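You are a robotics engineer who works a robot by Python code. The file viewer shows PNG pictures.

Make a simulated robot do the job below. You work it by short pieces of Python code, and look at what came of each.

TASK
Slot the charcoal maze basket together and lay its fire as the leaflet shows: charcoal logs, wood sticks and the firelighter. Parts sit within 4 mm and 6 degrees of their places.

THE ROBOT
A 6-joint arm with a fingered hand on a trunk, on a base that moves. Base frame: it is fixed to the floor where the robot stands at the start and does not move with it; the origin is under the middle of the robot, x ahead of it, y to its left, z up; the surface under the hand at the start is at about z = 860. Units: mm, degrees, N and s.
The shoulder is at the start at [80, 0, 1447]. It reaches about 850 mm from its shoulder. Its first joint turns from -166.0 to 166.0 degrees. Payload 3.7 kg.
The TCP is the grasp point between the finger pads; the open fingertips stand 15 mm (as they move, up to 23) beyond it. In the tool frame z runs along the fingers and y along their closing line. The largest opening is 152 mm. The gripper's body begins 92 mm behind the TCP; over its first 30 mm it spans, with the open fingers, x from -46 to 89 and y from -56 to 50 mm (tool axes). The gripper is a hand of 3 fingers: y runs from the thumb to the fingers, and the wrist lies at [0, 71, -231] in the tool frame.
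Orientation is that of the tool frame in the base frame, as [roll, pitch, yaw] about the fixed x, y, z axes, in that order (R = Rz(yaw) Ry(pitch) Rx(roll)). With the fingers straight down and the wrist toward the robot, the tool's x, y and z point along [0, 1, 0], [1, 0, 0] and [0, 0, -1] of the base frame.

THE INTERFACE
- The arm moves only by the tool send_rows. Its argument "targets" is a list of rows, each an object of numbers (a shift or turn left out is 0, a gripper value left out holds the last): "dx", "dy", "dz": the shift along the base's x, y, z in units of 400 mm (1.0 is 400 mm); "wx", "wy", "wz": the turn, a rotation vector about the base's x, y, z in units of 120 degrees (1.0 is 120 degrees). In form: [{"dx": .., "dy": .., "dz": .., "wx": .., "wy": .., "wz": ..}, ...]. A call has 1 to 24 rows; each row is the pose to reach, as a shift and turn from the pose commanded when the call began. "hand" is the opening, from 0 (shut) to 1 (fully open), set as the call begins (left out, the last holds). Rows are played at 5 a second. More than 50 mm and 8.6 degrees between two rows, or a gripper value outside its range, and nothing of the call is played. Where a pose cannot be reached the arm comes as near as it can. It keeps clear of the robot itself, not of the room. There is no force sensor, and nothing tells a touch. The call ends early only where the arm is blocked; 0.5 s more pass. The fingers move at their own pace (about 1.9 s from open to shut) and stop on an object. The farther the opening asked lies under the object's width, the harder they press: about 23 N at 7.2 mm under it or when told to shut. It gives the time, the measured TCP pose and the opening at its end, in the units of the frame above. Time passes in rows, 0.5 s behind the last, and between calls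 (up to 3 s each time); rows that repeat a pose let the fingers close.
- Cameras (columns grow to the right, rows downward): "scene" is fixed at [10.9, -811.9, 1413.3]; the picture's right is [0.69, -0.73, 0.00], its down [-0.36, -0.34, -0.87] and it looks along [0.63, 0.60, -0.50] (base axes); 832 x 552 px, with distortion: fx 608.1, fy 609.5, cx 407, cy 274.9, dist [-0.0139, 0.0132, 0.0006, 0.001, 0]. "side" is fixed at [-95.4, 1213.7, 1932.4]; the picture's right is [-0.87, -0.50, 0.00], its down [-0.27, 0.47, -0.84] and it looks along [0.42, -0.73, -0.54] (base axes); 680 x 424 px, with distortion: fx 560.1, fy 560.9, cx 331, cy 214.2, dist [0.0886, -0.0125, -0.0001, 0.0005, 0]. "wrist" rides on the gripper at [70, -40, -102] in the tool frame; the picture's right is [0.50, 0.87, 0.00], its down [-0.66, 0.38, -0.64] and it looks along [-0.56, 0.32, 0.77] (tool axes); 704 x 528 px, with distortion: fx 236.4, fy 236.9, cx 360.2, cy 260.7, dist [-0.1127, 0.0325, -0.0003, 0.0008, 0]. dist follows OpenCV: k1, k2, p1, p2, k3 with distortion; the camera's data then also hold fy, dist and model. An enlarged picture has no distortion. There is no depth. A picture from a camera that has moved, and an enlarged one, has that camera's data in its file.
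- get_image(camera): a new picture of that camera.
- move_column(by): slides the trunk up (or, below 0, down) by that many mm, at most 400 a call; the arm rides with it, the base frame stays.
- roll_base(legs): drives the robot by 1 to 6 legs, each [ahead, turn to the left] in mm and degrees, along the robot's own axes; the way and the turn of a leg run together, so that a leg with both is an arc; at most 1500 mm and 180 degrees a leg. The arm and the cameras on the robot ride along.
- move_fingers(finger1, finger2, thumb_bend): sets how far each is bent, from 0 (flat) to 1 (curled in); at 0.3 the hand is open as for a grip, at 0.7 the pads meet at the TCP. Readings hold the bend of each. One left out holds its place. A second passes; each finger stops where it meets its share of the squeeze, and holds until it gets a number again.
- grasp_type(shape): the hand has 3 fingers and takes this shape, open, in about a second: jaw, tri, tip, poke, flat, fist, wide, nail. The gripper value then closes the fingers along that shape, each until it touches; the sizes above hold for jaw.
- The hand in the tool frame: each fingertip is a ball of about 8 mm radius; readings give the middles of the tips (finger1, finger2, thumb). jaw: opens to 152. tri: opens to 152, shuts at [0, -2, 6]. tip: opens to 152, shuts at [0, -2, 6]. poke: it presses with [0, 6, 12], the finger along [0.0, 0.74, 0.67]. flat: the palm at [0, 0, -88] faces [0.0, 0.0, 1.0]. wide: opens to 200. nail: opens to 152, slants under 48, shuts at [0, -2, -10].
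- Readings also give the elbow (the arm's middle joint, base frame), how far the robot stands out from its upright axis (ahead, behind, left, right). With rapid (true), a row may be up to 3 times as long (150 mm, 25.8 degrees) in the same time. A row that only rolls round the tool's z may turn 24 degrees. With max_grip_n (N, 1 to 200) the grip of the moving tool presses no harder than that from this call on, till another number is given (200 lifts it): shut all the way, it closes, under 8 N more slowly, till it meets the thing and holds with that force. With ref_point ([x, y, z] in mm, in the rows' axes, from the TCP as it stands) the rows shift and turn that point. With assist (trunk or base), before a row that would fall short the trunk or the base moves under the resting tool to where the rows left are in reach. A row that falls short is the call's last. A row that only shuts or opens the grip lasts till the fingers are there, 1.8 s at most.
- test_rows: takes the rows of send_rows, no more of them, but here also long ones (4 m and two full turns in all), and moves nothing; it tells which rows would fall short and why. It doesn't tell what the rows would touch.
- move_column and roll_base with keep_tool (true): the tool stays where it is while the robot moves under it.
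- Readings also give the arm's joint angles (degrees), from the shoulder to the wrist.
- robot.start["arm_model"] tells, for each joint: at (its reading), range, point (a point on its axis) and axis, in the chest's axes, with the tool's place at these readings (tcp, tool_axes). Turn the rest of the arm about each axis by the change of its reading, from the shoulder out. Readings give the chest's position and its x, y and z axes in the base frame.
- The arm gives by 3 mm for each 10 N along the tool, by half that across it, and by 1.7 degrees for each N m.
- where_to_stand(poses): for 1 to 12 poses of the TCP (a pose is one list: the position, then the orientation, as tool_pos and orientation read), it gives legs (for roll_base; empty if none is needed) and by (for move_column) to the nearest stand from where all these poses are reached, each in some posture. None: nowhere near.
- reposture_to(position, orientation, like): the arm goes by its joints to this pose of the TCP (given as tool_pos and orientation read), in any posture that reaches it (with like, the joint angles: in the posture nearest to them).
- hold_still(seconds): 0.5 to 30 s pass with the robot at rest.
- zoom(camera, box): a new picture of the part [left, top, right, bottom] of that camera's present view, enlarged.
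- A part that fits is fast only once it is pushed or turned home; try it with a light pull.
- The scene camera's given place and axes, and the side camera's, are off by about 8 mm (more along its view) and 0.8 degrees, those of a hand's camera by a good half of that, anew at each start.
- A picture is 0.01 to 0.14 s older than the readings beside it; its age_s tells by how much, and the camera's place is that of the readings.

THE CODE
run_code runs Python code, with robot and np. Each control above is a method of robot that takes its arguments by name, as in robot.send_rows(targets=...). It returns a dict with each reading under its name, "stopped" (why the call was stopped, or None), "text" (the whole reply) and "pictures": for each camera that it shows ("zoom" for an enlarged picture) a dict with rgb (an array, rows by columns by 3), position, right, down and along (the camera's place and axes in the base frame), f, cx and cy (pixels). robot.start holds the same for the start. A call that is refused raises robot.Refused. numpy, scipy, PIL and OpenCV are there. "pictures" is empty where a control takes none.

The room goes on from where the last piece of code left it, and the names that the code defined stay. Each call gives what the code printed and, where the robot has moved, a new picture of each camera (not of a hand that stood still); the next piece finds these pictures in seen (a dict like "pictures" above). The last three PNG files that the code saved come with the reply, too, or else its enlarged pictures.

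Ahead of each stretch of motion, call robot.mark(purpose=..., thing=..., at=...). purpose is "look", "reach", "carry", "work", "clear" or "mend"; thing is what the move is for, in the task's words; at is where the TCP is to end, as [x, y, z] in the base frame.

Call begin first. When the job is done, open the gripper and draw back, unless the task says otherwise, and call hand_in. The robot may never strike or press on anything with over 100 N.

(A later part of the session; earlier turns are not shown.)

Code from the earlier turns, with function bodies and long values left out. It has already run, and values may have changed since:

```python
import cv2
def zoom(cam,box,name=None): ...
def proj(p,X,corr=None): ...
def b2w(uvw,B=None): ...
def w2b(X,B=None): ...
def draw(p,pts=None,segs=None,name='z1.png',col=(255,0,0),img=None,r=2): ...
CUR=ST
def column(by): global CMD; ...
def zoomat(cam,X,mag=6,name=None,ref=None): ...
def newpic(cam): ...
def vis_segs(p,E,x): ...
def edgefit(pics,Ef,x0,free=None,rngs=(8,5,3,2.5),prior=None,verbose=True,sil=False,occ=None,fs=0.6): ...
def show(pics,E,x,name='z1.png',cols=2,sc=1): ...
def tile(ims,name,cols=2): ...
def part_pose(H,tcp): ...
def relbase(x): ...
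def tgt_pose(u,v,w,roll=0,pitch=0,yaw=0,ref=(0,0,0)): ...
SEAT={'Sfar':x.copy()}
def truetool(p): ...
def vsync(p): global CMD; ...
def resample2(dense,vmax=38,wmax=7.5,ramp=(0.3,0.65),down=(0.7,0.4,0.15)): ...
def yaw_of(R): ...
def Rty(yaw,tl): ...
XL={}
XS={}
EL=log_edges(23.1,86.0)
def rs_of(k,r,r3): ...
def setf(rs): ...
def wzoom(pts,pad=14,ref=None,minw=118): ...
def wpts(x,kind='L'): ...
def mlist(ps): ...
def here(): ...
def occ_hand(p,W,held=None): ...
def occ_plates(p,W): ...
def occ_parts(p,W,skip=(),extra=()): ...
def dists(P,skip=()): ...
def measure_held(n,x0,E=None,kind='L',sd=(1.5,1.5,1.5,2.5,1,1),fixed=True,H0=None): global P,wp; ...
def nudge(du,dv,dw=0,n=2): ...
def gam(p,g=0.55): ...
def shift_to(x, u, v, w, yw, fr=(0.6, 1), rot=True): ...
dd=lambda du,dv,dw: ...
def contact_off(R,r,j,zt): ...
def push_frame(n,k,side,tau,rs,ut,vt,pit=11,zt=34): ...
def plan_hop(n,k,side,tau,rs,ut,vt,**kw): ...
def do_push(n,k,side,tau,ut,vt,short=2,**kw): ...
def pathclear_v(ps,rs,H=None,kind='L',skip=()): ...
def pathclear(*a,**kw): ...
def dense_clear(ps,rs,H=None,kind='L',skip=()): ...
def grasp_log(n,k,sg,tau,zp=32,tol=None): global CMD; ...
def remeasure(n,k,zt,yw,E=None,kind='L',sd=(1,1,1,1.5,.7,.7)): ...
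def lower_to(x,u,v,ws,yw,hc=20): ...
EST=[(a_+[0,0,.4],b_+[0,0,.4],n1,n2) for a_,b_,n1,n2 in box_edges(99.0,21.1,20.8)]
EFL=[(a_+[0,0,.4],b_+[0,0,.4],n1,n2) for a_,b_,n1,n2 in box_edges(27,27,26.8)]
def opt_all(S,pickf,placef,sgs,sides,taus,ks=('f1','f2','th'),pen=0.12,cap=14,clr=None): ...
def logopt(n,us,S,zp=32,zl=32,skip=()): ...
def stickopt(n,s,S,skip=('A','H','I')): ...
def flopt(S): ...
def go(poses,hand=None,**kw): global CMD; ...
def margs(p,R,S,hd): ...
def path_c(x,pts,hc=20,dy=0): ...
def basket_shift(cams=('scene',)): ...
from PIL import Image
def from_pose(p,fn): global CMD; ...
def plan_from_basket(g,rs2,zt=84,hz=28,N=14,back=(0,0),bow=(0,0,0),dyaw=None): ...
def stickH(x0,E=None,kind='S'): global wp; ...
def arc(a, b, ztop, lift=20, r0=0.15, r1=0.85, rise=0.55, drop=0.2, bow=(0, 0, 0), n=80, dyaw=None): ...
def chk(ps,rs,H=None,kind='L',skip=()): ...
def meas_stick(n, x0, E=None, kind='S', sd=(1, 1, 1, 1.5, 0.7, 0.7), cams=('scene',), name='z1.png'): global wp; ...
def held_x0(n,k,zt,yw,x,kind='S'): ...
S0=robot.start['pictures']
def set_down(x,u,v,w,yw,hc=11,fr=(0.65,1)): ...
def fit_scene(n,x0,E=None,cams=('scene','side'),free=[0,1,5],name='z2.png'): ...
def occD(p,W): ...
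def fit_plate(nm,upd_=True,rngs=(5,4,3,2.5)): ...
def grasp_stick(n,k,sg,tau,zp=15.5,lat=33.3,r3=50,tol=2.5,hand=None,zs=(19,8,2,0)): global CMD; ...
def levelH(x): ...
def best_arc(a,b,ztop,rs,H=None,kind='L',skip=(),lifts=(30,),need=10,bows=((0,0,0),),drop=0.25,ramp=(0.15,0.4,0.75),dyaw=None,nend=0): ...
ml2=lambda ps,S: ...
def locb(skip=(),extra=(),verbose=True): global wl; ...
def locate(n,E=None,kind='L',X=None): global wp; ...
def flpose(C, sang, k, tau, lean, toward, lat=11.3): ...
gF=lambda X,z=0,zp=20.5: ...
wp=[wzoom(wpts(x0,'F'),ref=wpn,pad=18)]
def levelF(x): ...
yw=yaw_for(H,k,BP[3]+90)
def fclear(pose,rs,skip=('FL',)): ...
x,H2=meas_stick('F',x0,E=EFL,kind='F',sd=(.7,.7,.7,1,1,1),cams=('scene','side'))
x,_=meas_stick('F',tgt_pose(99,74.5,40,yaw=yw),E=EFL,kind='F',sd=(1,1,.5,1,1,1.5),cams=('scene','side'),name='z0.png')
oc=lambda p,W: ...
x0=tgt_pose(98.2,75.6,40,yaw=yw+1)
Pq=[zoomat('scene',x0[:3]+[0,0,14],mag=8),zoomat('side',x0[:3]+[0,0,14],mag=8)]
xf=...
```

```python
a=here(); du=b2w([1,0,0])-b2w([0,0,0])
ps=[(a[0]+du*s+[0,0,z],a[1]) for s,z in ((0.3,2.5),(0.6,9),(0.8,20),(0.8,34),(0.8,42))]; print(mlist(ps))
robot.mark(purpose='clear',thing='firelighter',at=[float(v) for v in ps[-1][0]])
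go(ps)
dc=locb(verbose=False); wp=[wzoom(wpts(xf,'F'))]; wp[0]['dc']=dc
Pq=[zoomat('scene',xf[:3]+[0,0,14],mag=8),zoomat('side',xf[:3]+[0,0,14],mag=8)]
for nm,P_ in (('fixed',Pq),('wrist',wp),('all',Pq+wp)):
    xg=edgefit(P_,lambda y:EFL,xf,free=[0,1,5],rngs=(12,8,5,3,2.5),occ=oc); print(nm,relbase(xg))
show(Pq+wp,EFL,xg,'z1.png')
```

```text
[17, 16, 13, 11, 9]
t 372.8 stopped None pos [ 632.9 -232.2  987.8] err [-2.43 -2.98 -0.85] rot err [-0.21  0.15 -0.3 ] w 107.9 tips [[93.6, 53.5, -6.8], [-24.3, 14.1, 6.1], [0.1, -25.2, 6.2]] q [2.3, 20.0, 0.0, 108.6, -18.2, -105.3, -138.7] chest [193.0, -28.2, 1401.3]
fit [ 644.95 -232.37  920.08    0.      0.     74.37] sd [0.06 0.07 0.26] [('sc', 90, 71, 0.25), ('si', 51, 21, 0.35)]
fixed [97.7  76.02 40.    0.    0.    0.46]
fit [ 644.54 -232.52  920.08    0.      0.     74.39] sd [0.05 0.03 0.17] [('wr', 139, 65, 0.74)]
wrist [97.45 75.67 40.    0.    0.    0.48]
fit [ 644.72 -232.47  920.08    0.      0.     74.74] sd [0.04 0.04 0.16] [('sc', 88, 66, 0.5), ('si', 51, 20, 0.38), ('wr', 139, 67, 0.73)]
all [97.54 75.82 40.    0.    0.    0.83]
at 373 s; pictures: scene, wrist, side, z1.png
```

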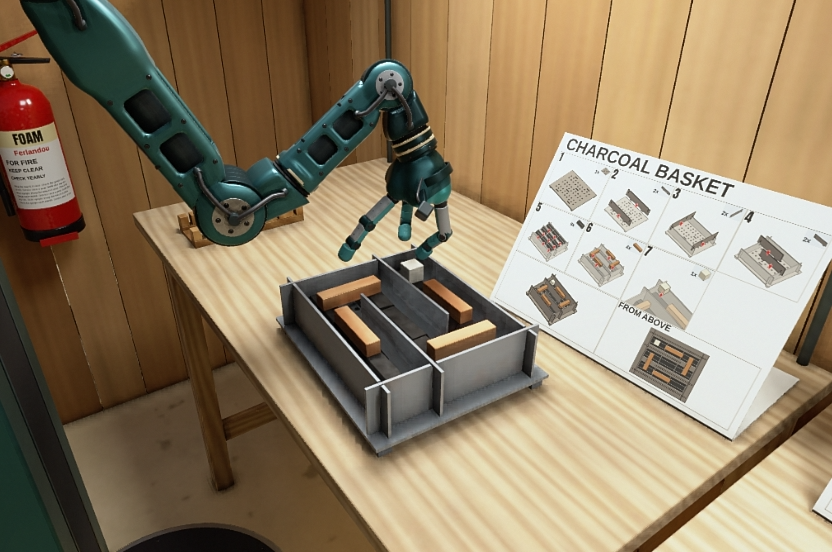

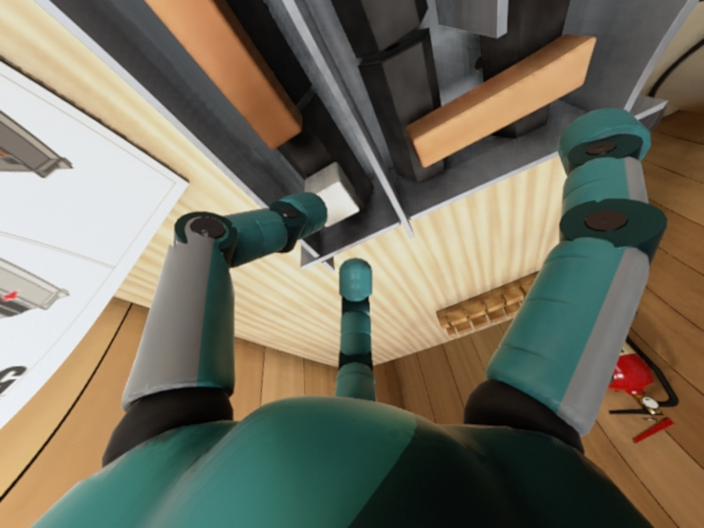

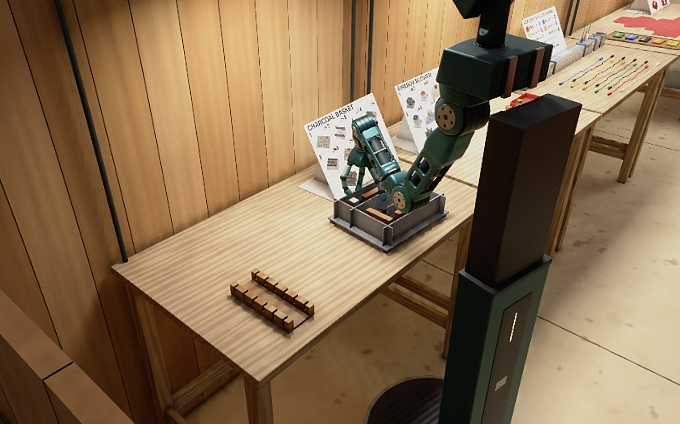

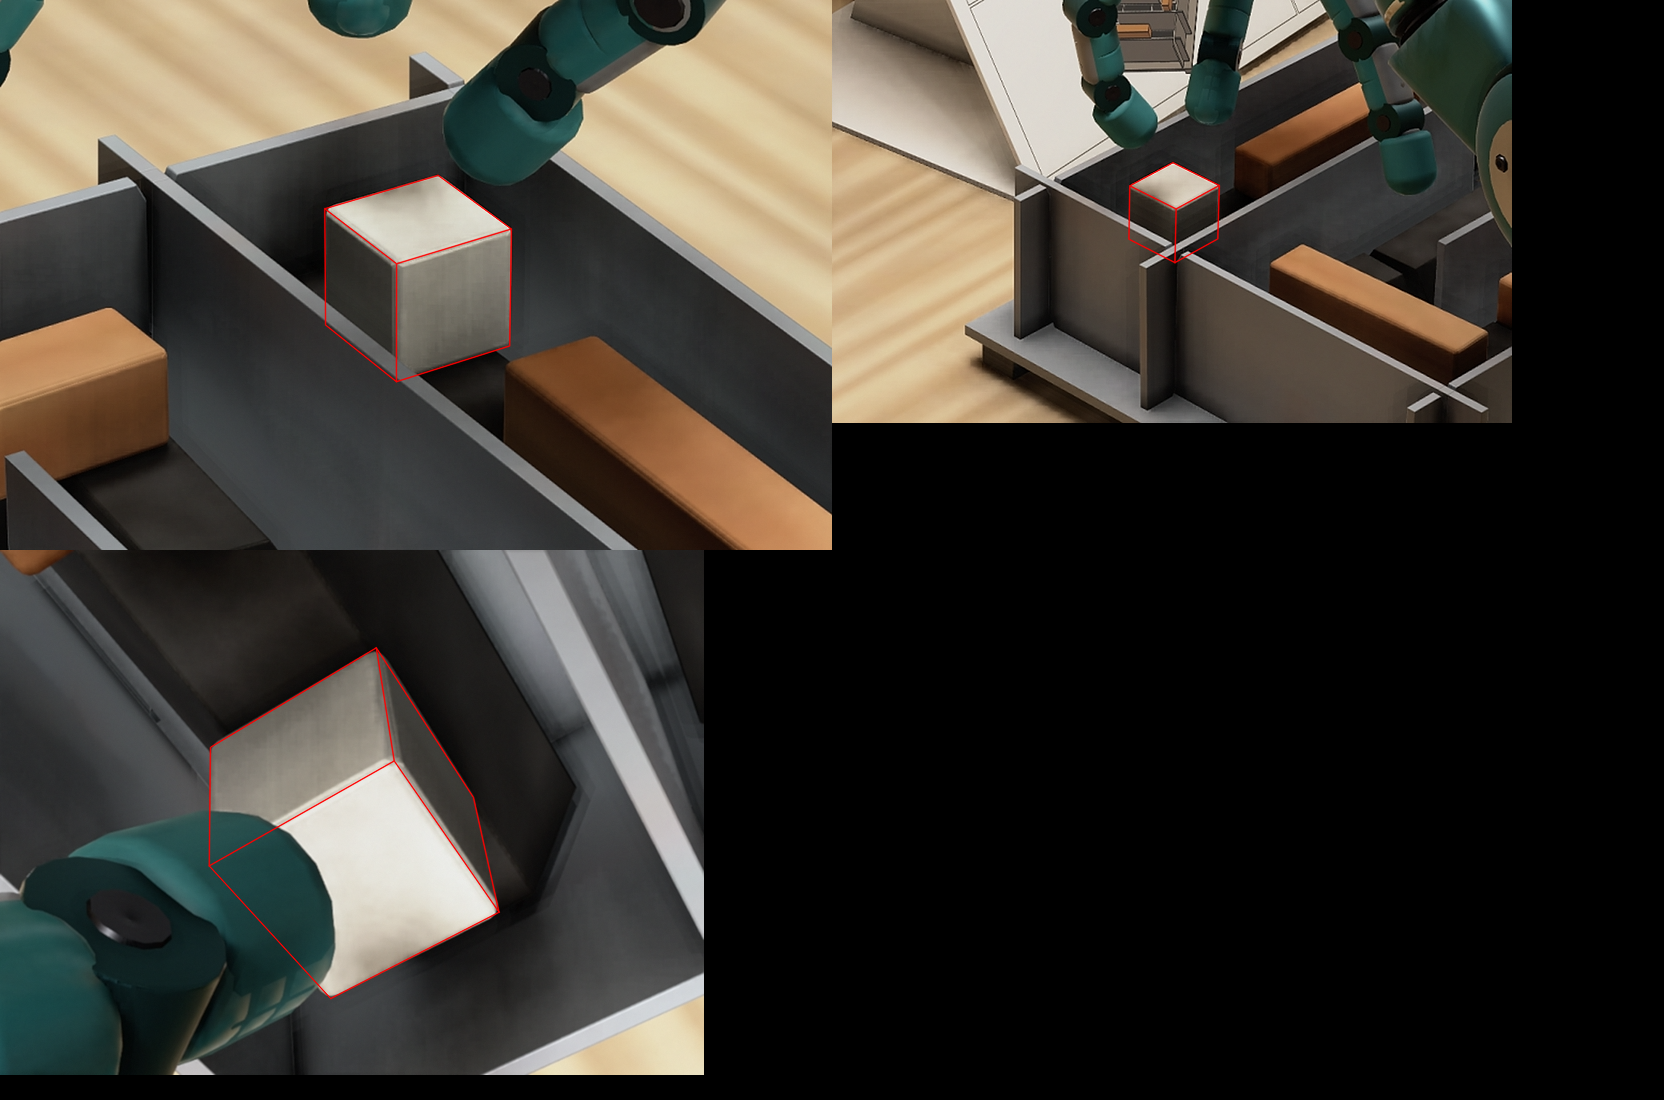

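```python
XFP=xg.copy(); XF=XFP.copy(); vsync(wl[0]); a=here(); ya,ta=yaw_of(a[1]); print(ya,ta,w2b(a[0]))
res=[]
for u_,v_,w_ in ((0,-40,170),(0,-40,190),(0,0,190),(-30,-20,190),(20,-70,180),(0,20,200)):
    best=(-99,)
    for dy in (-20,0,20):
        for t1 in range(-30,31,6):
            for t2 in range(-30,31,6):
                p=(b2w([u_,v_,w_]),Rty(ya+dy,np.array([t1,t2],float))); m=mlist([p])[0]; sc=min(m,10)-0.15*np.hypot(t1-ta[0],t2-ta[1])-0.05*abs(dy)
                if sc>best[0]: best=(round(sc,1),m,dy,t1,t2)
    print((u_,v_,w_),best)
```

```text
-163.16656107832983 [12.92 -1.25] [ 95.18  64.43 108.78]
(0, -40, 170) (np.float64(5.6), 10, 0, 18, -30)
(0, -40, 190) (np.float64(5.5), 10, 20, 18, -24)
(0, 0, 190) (np.float64(6.3), 10, 0, -12, 0)
(-30, -20, 190) (np.float64(6.1), 9, 0, -6, -6)
(20, -70, 180) (np.float64(3.4), 9, 20, 24, -30)
(0, 20, 200) (np.float64(6.8), 10, 0, 0, -18)
at 373 s; pictures: none, as the robot has not moved
```

```python
b=(b2w([15,5,132]),Rty(ya,np.array([2.,-4.])))
D=arc(a,b,b[0][2]-2,lift=6,r0=0.0,r1=0.9,drop=0.3); ps=resample2(D,vmax=26,ramp=(0.3,0.65)); ok=chk(ps,rs_of('f1',84,84))
if ok:
    robot.mark(purpose='clear',thing='charcoal maze basket',at=[float(v) for v in b[0]+[0,0,75]])
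    go(ps,hand=1.0,max_grip_n=200)
    column(75)
    print(CUR['text'])
```

```text
8 [8, 8, 8, 10, 11, 12, 12, 12]
Sfar:8 Sfar:16 Sfar:28 Sfar:40 D180:45 D0:49 D0:48 D0:47
[[95, 64, 115], [87, 58, 123], [70, 46, 128], [53, 33, 130], [36, 21, 132], [24, 12, 132], [18, 7, 132], [15, 5, 132]]
t 374.6 stopped None pos [ 554.1 -292.6 1012.3] err [ 0.31 -0.45  0.22] rot err [0.2  0.17 0.51] w 151.0 tips [[72.6, 42.3, 5.7], [-73.4, 41.7, 6.1], [0.1, -84.1, 6.2]] q [12.1, 11.9, 0.0, 125.8, -20.3, -102.5, -151.3] chest [192.9, -28.4, 1401.3]
t 376.1 stopped None pos [ 555.7 -292.2 1087.7] err [ 1.91 -0.05  0.62] rot err [0.2  0.17 0.51] w 151.0 tips [[72.6, 42.3, 5.7], [-73.4, 41.7, 6.1], [0.1, -84.1, 6.2]] q [12.0, 12.3, 0.0, 126.3, -20.5, -103.4, -151.6] chest [193.1, -28.9, 1470.9]
time: 376.1
tool_pos: [555.7, -292.2, 1087.7]
orientation: [179.0, 4.3, -162.7]
width: 151.0
shape: jaw
bend: [0.3, 0.3, 0.3]
fingertips: [[72.6, 42.3, 5.7], [-73.4, 41.7, 6.1], [0.1, -84.1, 6.2]]
joint angles: [12.0, 12.3, 0.0, 126.3, -20.5, -103.4, -151.6]
elbow: [351.8, -121.4, 1146.2]
trunk travel left (down, up): [-835.0, 5.0]
robot x, y, heading: [193.7, -31.9, -22.8]
stands out: [502.0, 268.0, 304.0, 304.0]
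chest position: [193.1, -28.9, 1470.9]
chest axes: [[0.9227, -0.3856, 0.0001], [0.3856, 0.9227, 0.0], [0.0, 0.0, 1.0]]
at 376 s; pictures: scene, wrist, side
```

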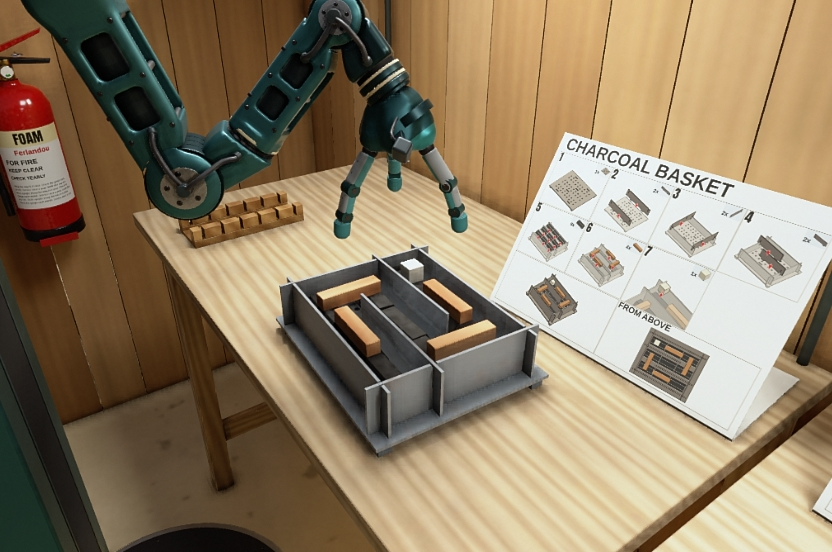

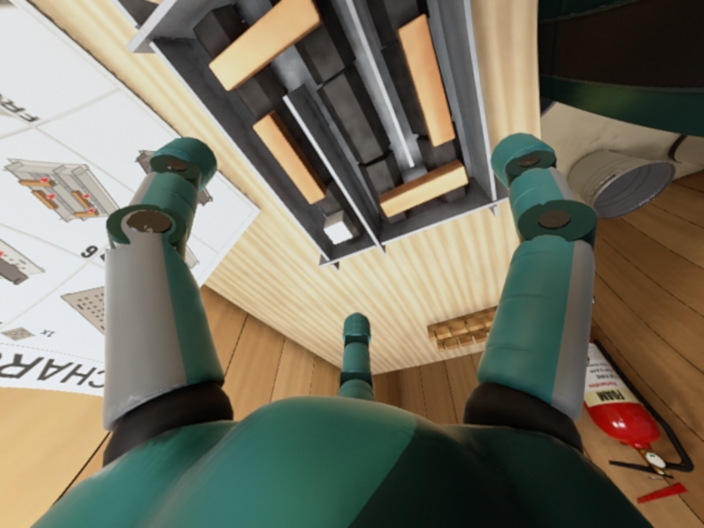

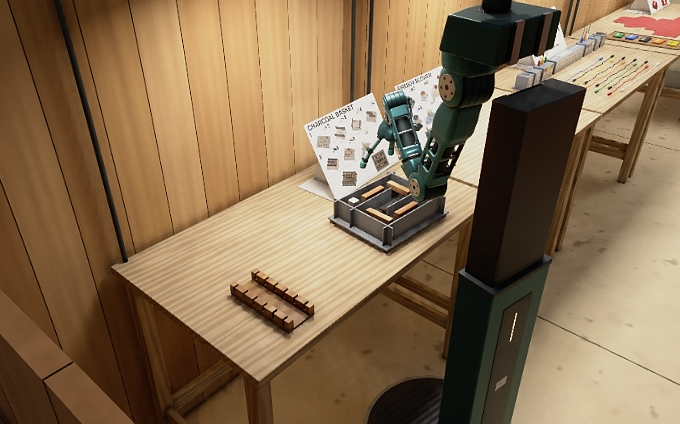

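```python
dc=locb(verbose=True); print(dc.round(2)); ref=newpic('wrist')
TG={'E':(-89,74.08),'F':(0,74.08),'C':(89,74.08),'D':(-89,0),'B':(0,0),'G':(89,0),'A':(-89,-74.08),'H':(0,-74.08),'I':(89,-74.08),'a':(95,-37),'b':(0,-74.08),'c':(0,74.08),'d':(-95,37)}
def occ_fl(p,W): return occ_parts(p,W,tuple(XL)+tuple(XS),extra=[(XF,'F')])
ims=[]; FIN={}
for n in TG:
    X,E,kind=(XL,EL,'L') if n in XL else (XS,EST,'S'); x0=X[n]
    Pq=[zoomat('scene',x0[:3]+[0,0,25]),zoomat('side',x0[:3]+[0,0,25])]
    try:
        w=wzoom(wpts(x0,kind),ref=ref); w['dc']=dc; Pq.append(w)
    except Exception as e: print(n,'no wrist',e)
    oc=lambda p,W:occ_hand(p,W)|occ_plates(p,W)|occ_parts(p,W,(n,),extra=[(XF,'F')])
    x=edgefit(Pq,lambda y:E,x0,free=[0,1,5],rngs=(6,4,3,2.5),occ=oc,verbose=False); FIN[n]=x; r_=relbase(x); r0=relbase(x0)
    print(n,'now',r_[[0,1]].round(1),'yaw %.1f'%((r_[5]+45)%90-45),'before',r0[[0,1]].round(1),'off %.1f'%np.hypot(r_[0]-TG[n][0],r_[1]-TG[n][1]))
    if n in XL: ims.append(cv2.resize(draw({**Pq[-1],'rgb':gam(Pq[-1]['rgb']) if False else (255*(Pq[-1]['rgb']/255.)**0.55).astype(np.uint8)},None,vis_segs(Pq[-1],E,x),name=None),None,fx=.8,fy=.8,interpolation=cv2.INTER_AREA))
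tile(ims,'z1.png',cols=3)
```

```text
fit [ 498.56 -354.63 1186.33   -0.13    0.09   -0.01] sd [0.26 0.41 0.12 0.06 0.06 0.03] [('wr', 233, 176, 0.27), ('wr', 258, 201, 0.18), ('wr', 242, 208, 0.17), ('wr', 42, 31, 0.09)]
[ 2.74 -2.82 -0.84 -0.16  0.02  0.01]
E now [-89.   76.8] yaw -0.2 before [-88.7  77. ] off 2.7
F now [-2.3 76.5] yaw 1.0 before [-1.7 76.4] off 3.4
C now [89.8 74.9] yaw 1.3 before [89.6 74.6] off 1.2
D now [-89.6  -1.2] yaw 1.7 before [-89.8  -1.1] off 1.3
B now [-1.9 -0.1] yaw 1.6 before [-1.2 -0. ] off 1.9
G now [90.1  2.4] yaw -3.3 before [90.4  2.3] off 2.6
A now [-88.6 -73.6] yaw 0.0 before [-87.9 -73.6] off 0.6
H now [ -1.8 -72.2] yaw 1.1 before [ -1.2 -72.2] off 2.6
I now [ 91.8 -74.5] yaw 0.5 before [ 91.9 -74.5] off 2.8
a now [ 94.8 -37.7] yaw 2.4 before [ 95.1 -37.6] off 0.7
b now [ -0.7 -74.4] yaw -0.2 before [ -0.6 -74.4] off 0.8
c now [-0.6 76. ] yaw 0.4 before [-0.5 76. ] off 2.0
d now [-94.6  36.3] yaw -0.5 before [-94.5  36.3] off 0.8
at 376 s; pictures: z1.png
```

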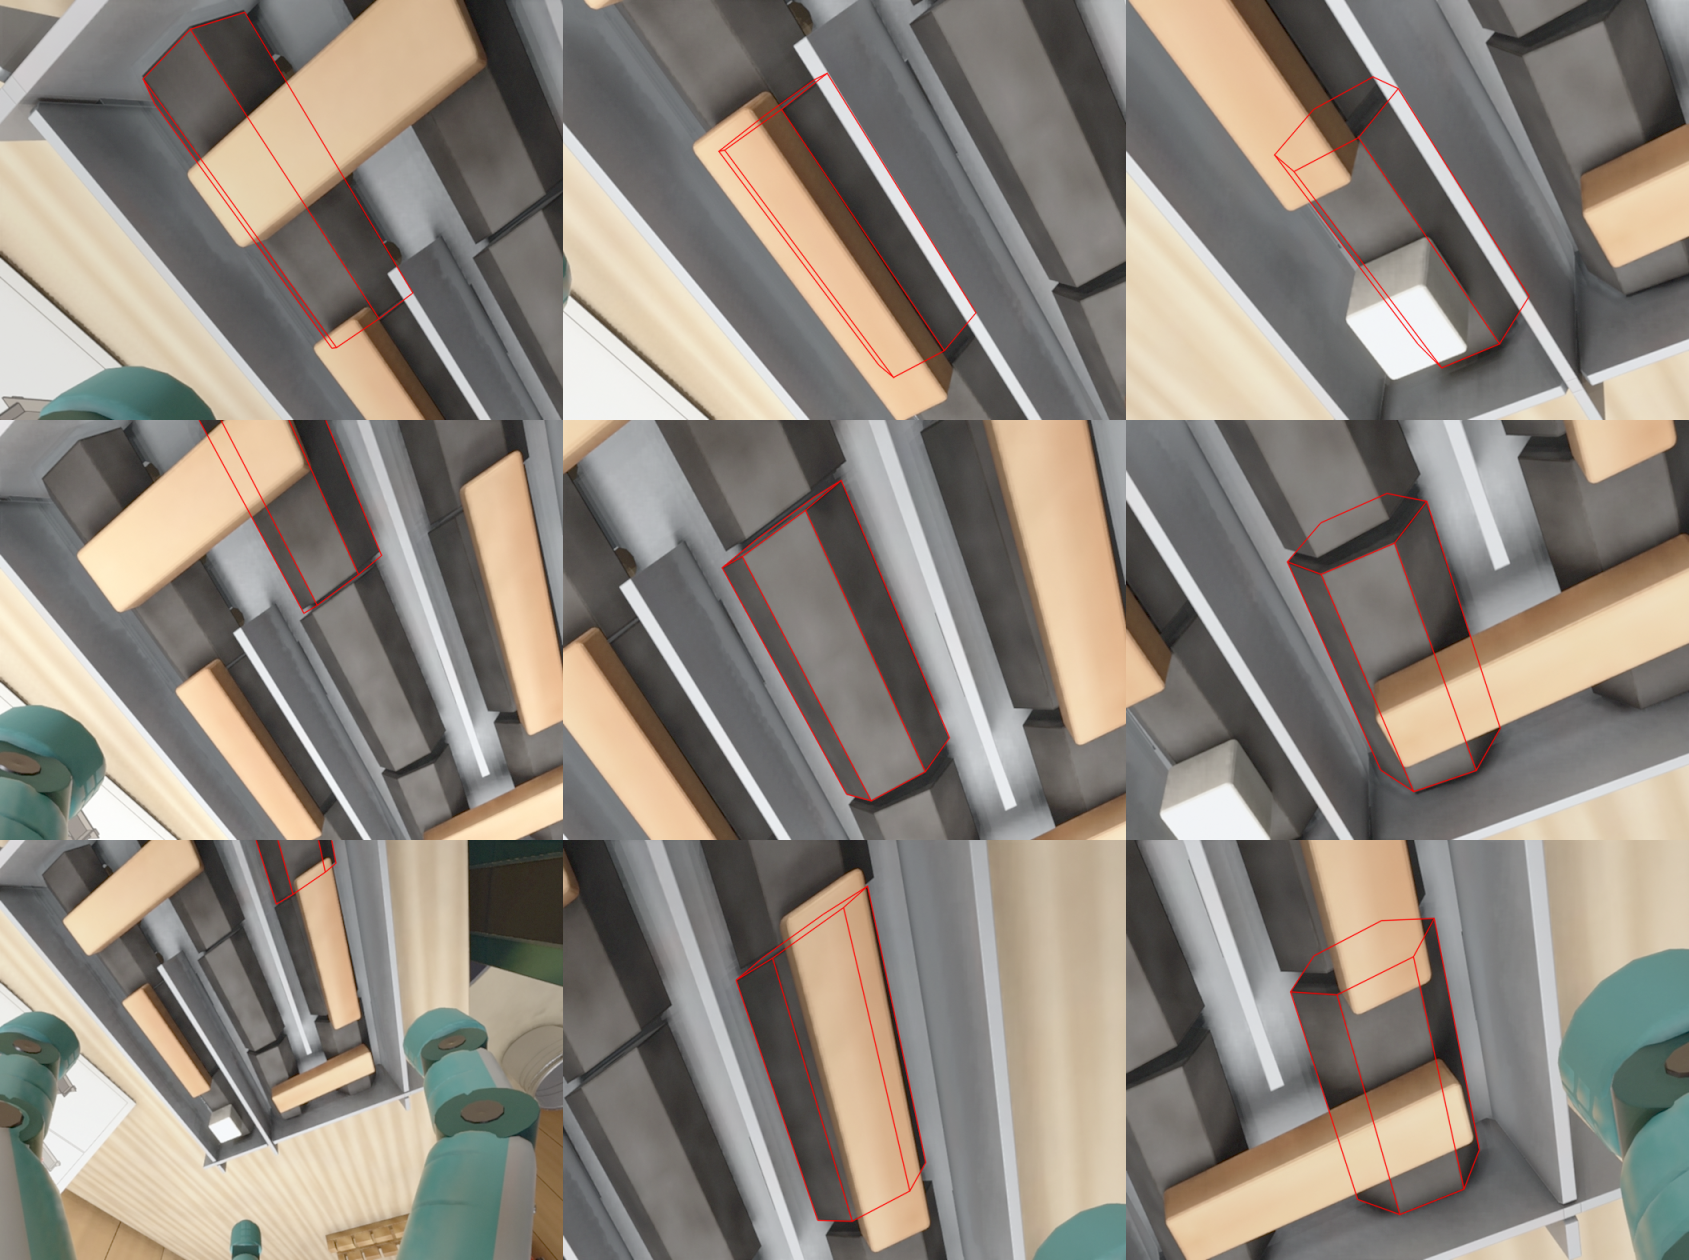

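```python
for nm in SEAT: fit_plate(nm,upd_=False)
Pq=[zoomat('scene',XF[:3]+[0,0,14],mag=8),zoomat('side',XF[:3]+[0,0,14],mag=8)]
xg=edgefit(Pq,lambda y:EFL,XF,free=[0,1,5],rngs=(6,4,3,2.5),occ=lambda p,W:occ_plates(p,W),verbose=False); print('firelighter',relbase(xg))
A0=robot.start['pictures']['scene']['rgb']; A1=newpic('scene')['rgb']; B0=robot.start['pictures']['side']['rgb']; B1=newpic('side')['rgb']
def shift(I0,I1,box):
    l,t,r_,b_=box; f=lambda I:cv2.GaussianBlur(cv2.cvtColor(I,cv2.COLOR_RGB2GRAY).astype(np.float32),(0,0),0.8)[t:b_,l:r_]
    Wm=np.eye(2,3,dtype=np.float32)
    try: cc,Wm=cv2.findTransformECC(f(I0),f(I1),Wm,cv2.MOTION_TRANSLATION); return round(cc,2),Wm[:,2].round(2)
    except Exception as e: return 'n/a'
for nm,box in (('base near corner',(366,444,400,464)),('base right corner',(538,366,556,392)),('base left corner',(268,314,284,334)),('rack',(186,232,230,252)),('leaflet',(560,130,760,220))): print(nm,shift(A0,A1,box))
tile([np.hstack([A0,A1]),np.hstack([cv2.resize(B0,(832,519)),cv2.resize(B1,(832,519))])],'z1.png',cols=1)
p=zoom('scene',[262,235,560,465]); Image.fromarray(p['rgb']).save('z2.png')
```

```text
Sfar now [ -0.78 111.27  -0.28  -0.12  -0.04  -0.19] top ends [[-157.8, 110.6, 69.6], [156.2, 111.7, 69.8]] before [[-156.8, 110.3, 69.6], [157.2, 111.9, 69.9]]
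Snear now [   0.76 -110.87   -0.24   -0.04   -0.05   -0.19] top ends [[-156.3, -111.4, 69.6], [157.7, -110.4, 69.9]] before [[-156.5, -111.7, 69.6], [157.5, -110.8, 69.9]]
Em now [-136.33   -0.35   -0.09    1.4    -0.31  -90.67] top ends [[-136.5, -131.7, 69.2], [-139.6, 130.2, 70.6]] before [[-136.7, -132.2, 69.8], [-137.5, 129.8, 70.1]]
Ep now [139.06   0.33  -0.11  -1.68   0.05  89.77] top ends [[136.5, 131.3, 70.0], [137.5, -130.7, 69.7]] before [[136.5, 131.0, 69.9], [136.9, -131.0, 69.9]]
D0 now [-0.28 37.31  0.08  1.58  0.09  0.68] top ends [[-55.6, 39.9, 70.1], [156.8, 37.4, 69.8]] before [[-55.7, 39.9, 70.1], [156.8, 37.3, 69.9]]
D180 now [ -0.35 -37.23  -0.17  -0.1    0.01 179.77] top ends [[55.1, -36.9, 69.8], [-157.4, -37.7, 69.8]] before [[55.3, -37.6, 69.8], [-157.2, -37.7, 70.0]]
firelighter [97.72 75.97 40.    0.    0.    0.7 ]
base near corner (0.86, array([ 0.64, -0.62], dtype=float32))
base right corner (0.82, array([-1.72, -1.82], dtype=float32))
base left corner n/a
rack (0.57, array([-1.54,  0.16], dtype=float32))
leaflet (1.0, array([ 0., -0.], dtype=float32))
at 376 s; pictures: z1.png, z2.png
```

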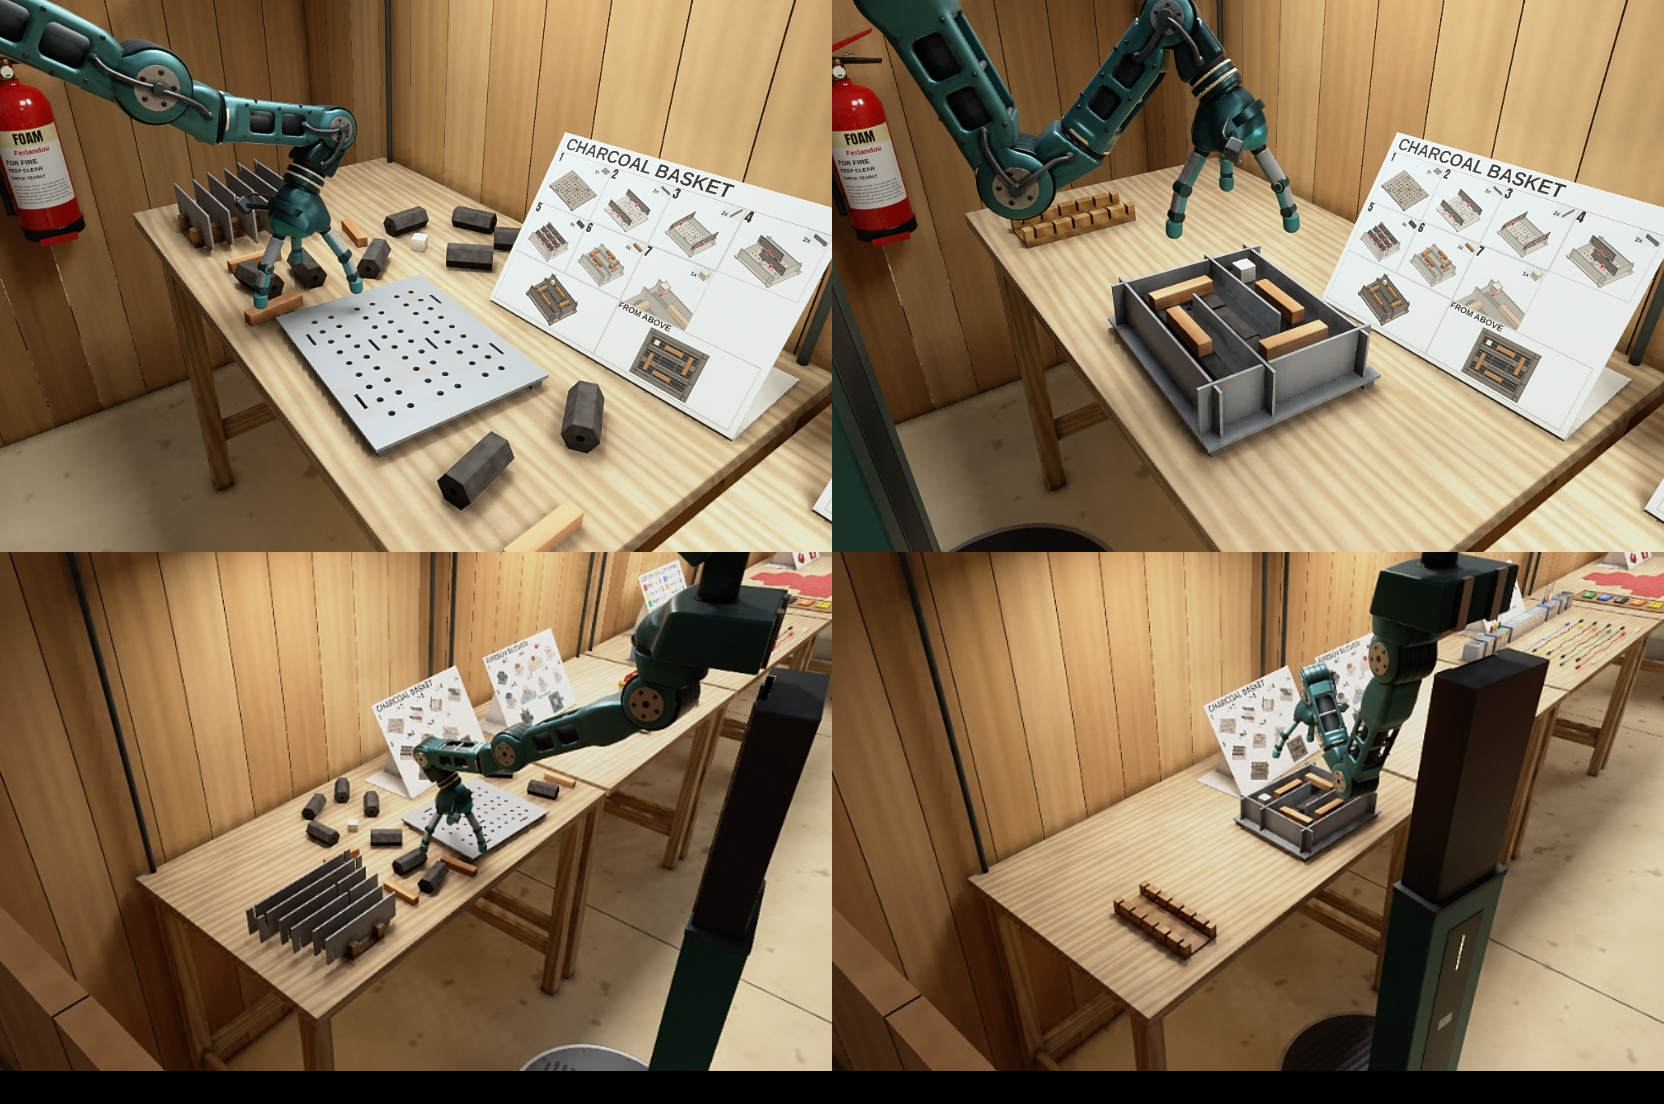

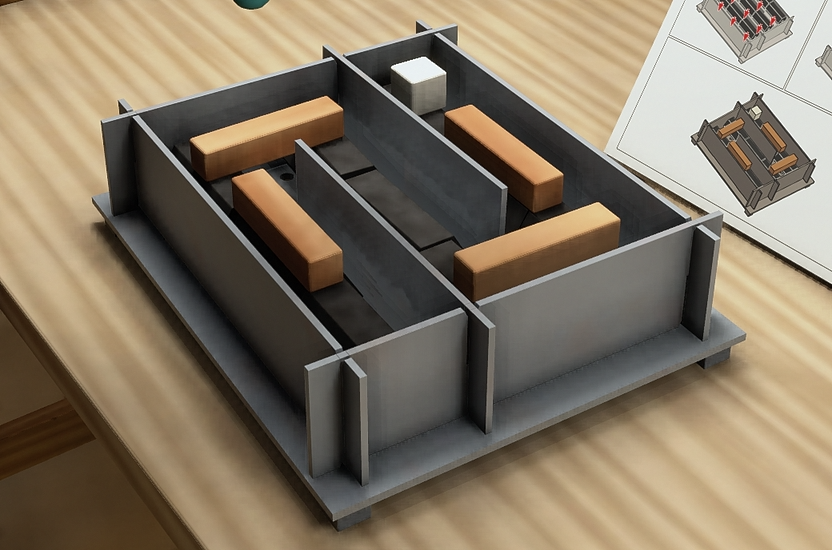

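```python
cs=[(-165,-134),(-165,134),(165,-134)]; ims=[]
for (u_,v_) in cs:
    p=zoomat('scene',b2w([u_,v_,0]),mag=14); im=p['rgb'].copy()
    for a_,b_ in (((-165,-134),(-165,134)),((-165,-134),(165,-134)),((-165,134),(165,134)),((165,-134),(165,134))):
        q=proj(p,np.array([b2w([*a_,0]),b2w([*b_,0])])); cv2.line(im,tuple((q[0]*16).astype(int)),tuple((q[1]*16).astype(int)),(255,0,0),1,cv2.LINE_AA,4)
    box=[int(v) for v in (proj(S0['scene'],b2w([u_,v_,0]))-[29.7,19.7])]
    ims.append(cv2.resize(im,(600,397)))
    print('mm per px',np.linalg.norm(b2w([u_,v_,0])-np.array(p['position']))/p['f']*832/600)
for (u_,v_) in cs:
    q=proj(S0['scene'],b2w([u_,v_,0])); M=np.array([[10.1,0,300-10.1*q[0]],[0,10.1,198.5-10.1*q[1]]]); ims.append(cv2.warpAffine(A0,M,(600,397),flags=cv2.INTER_CUBIC))
for (u_,v_) in cs:
    q=proj(S0['scene'],b2w([u_,v_,0])); M=np.array([[10.1,0,300-10.1*q[0]],[0,10.1,198.5-10.1*q[1]]]); ims.append(cv2.warpAffine(A1,M,(600,397),flags=cv2.INTER_CUBIC))
tile(ims,'z1.png',cols=3)
```

```text
mm per px 0.12256628240054375
mm per px 0.14238363614374272
mm per px 0.16180994346054245
at 376 s; pictures: z1.png
```

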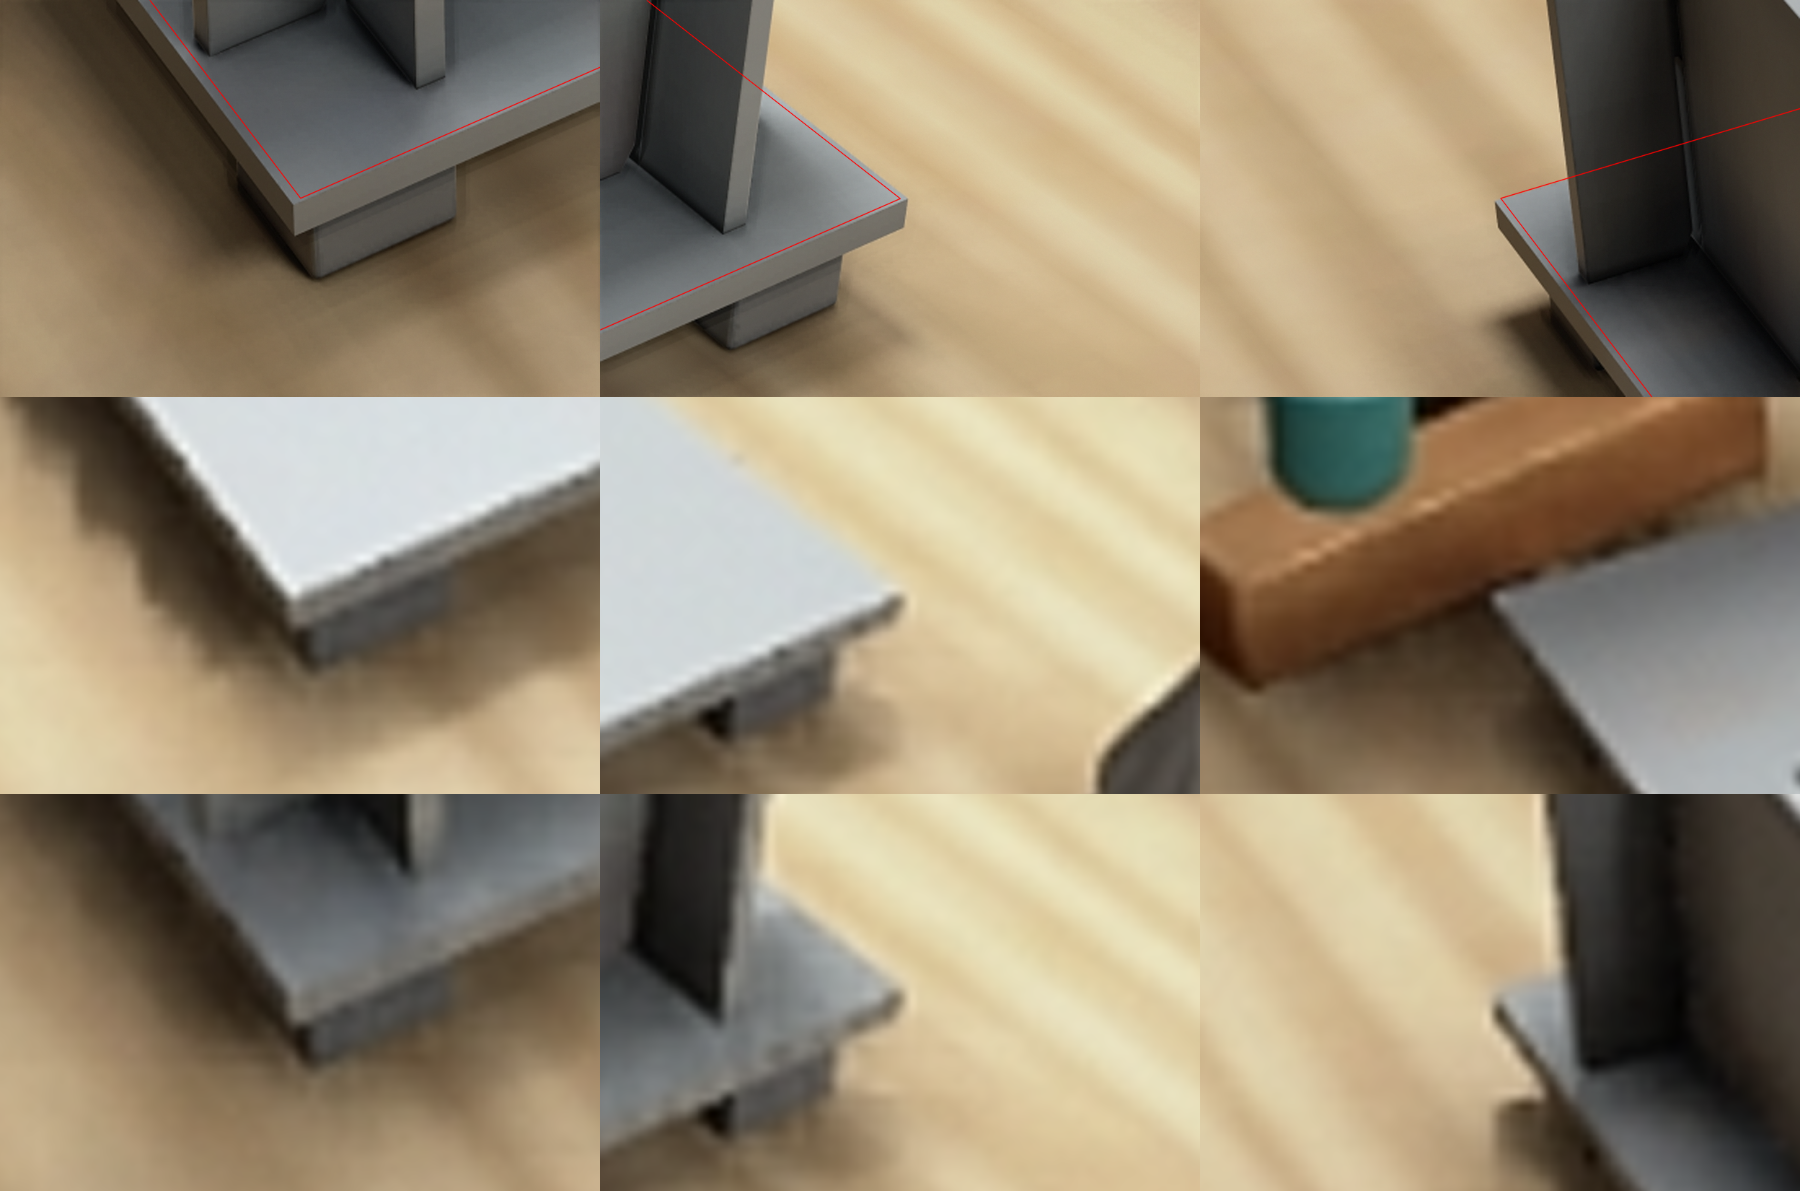

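Request:
hand_in()

```text
Handed in.
```

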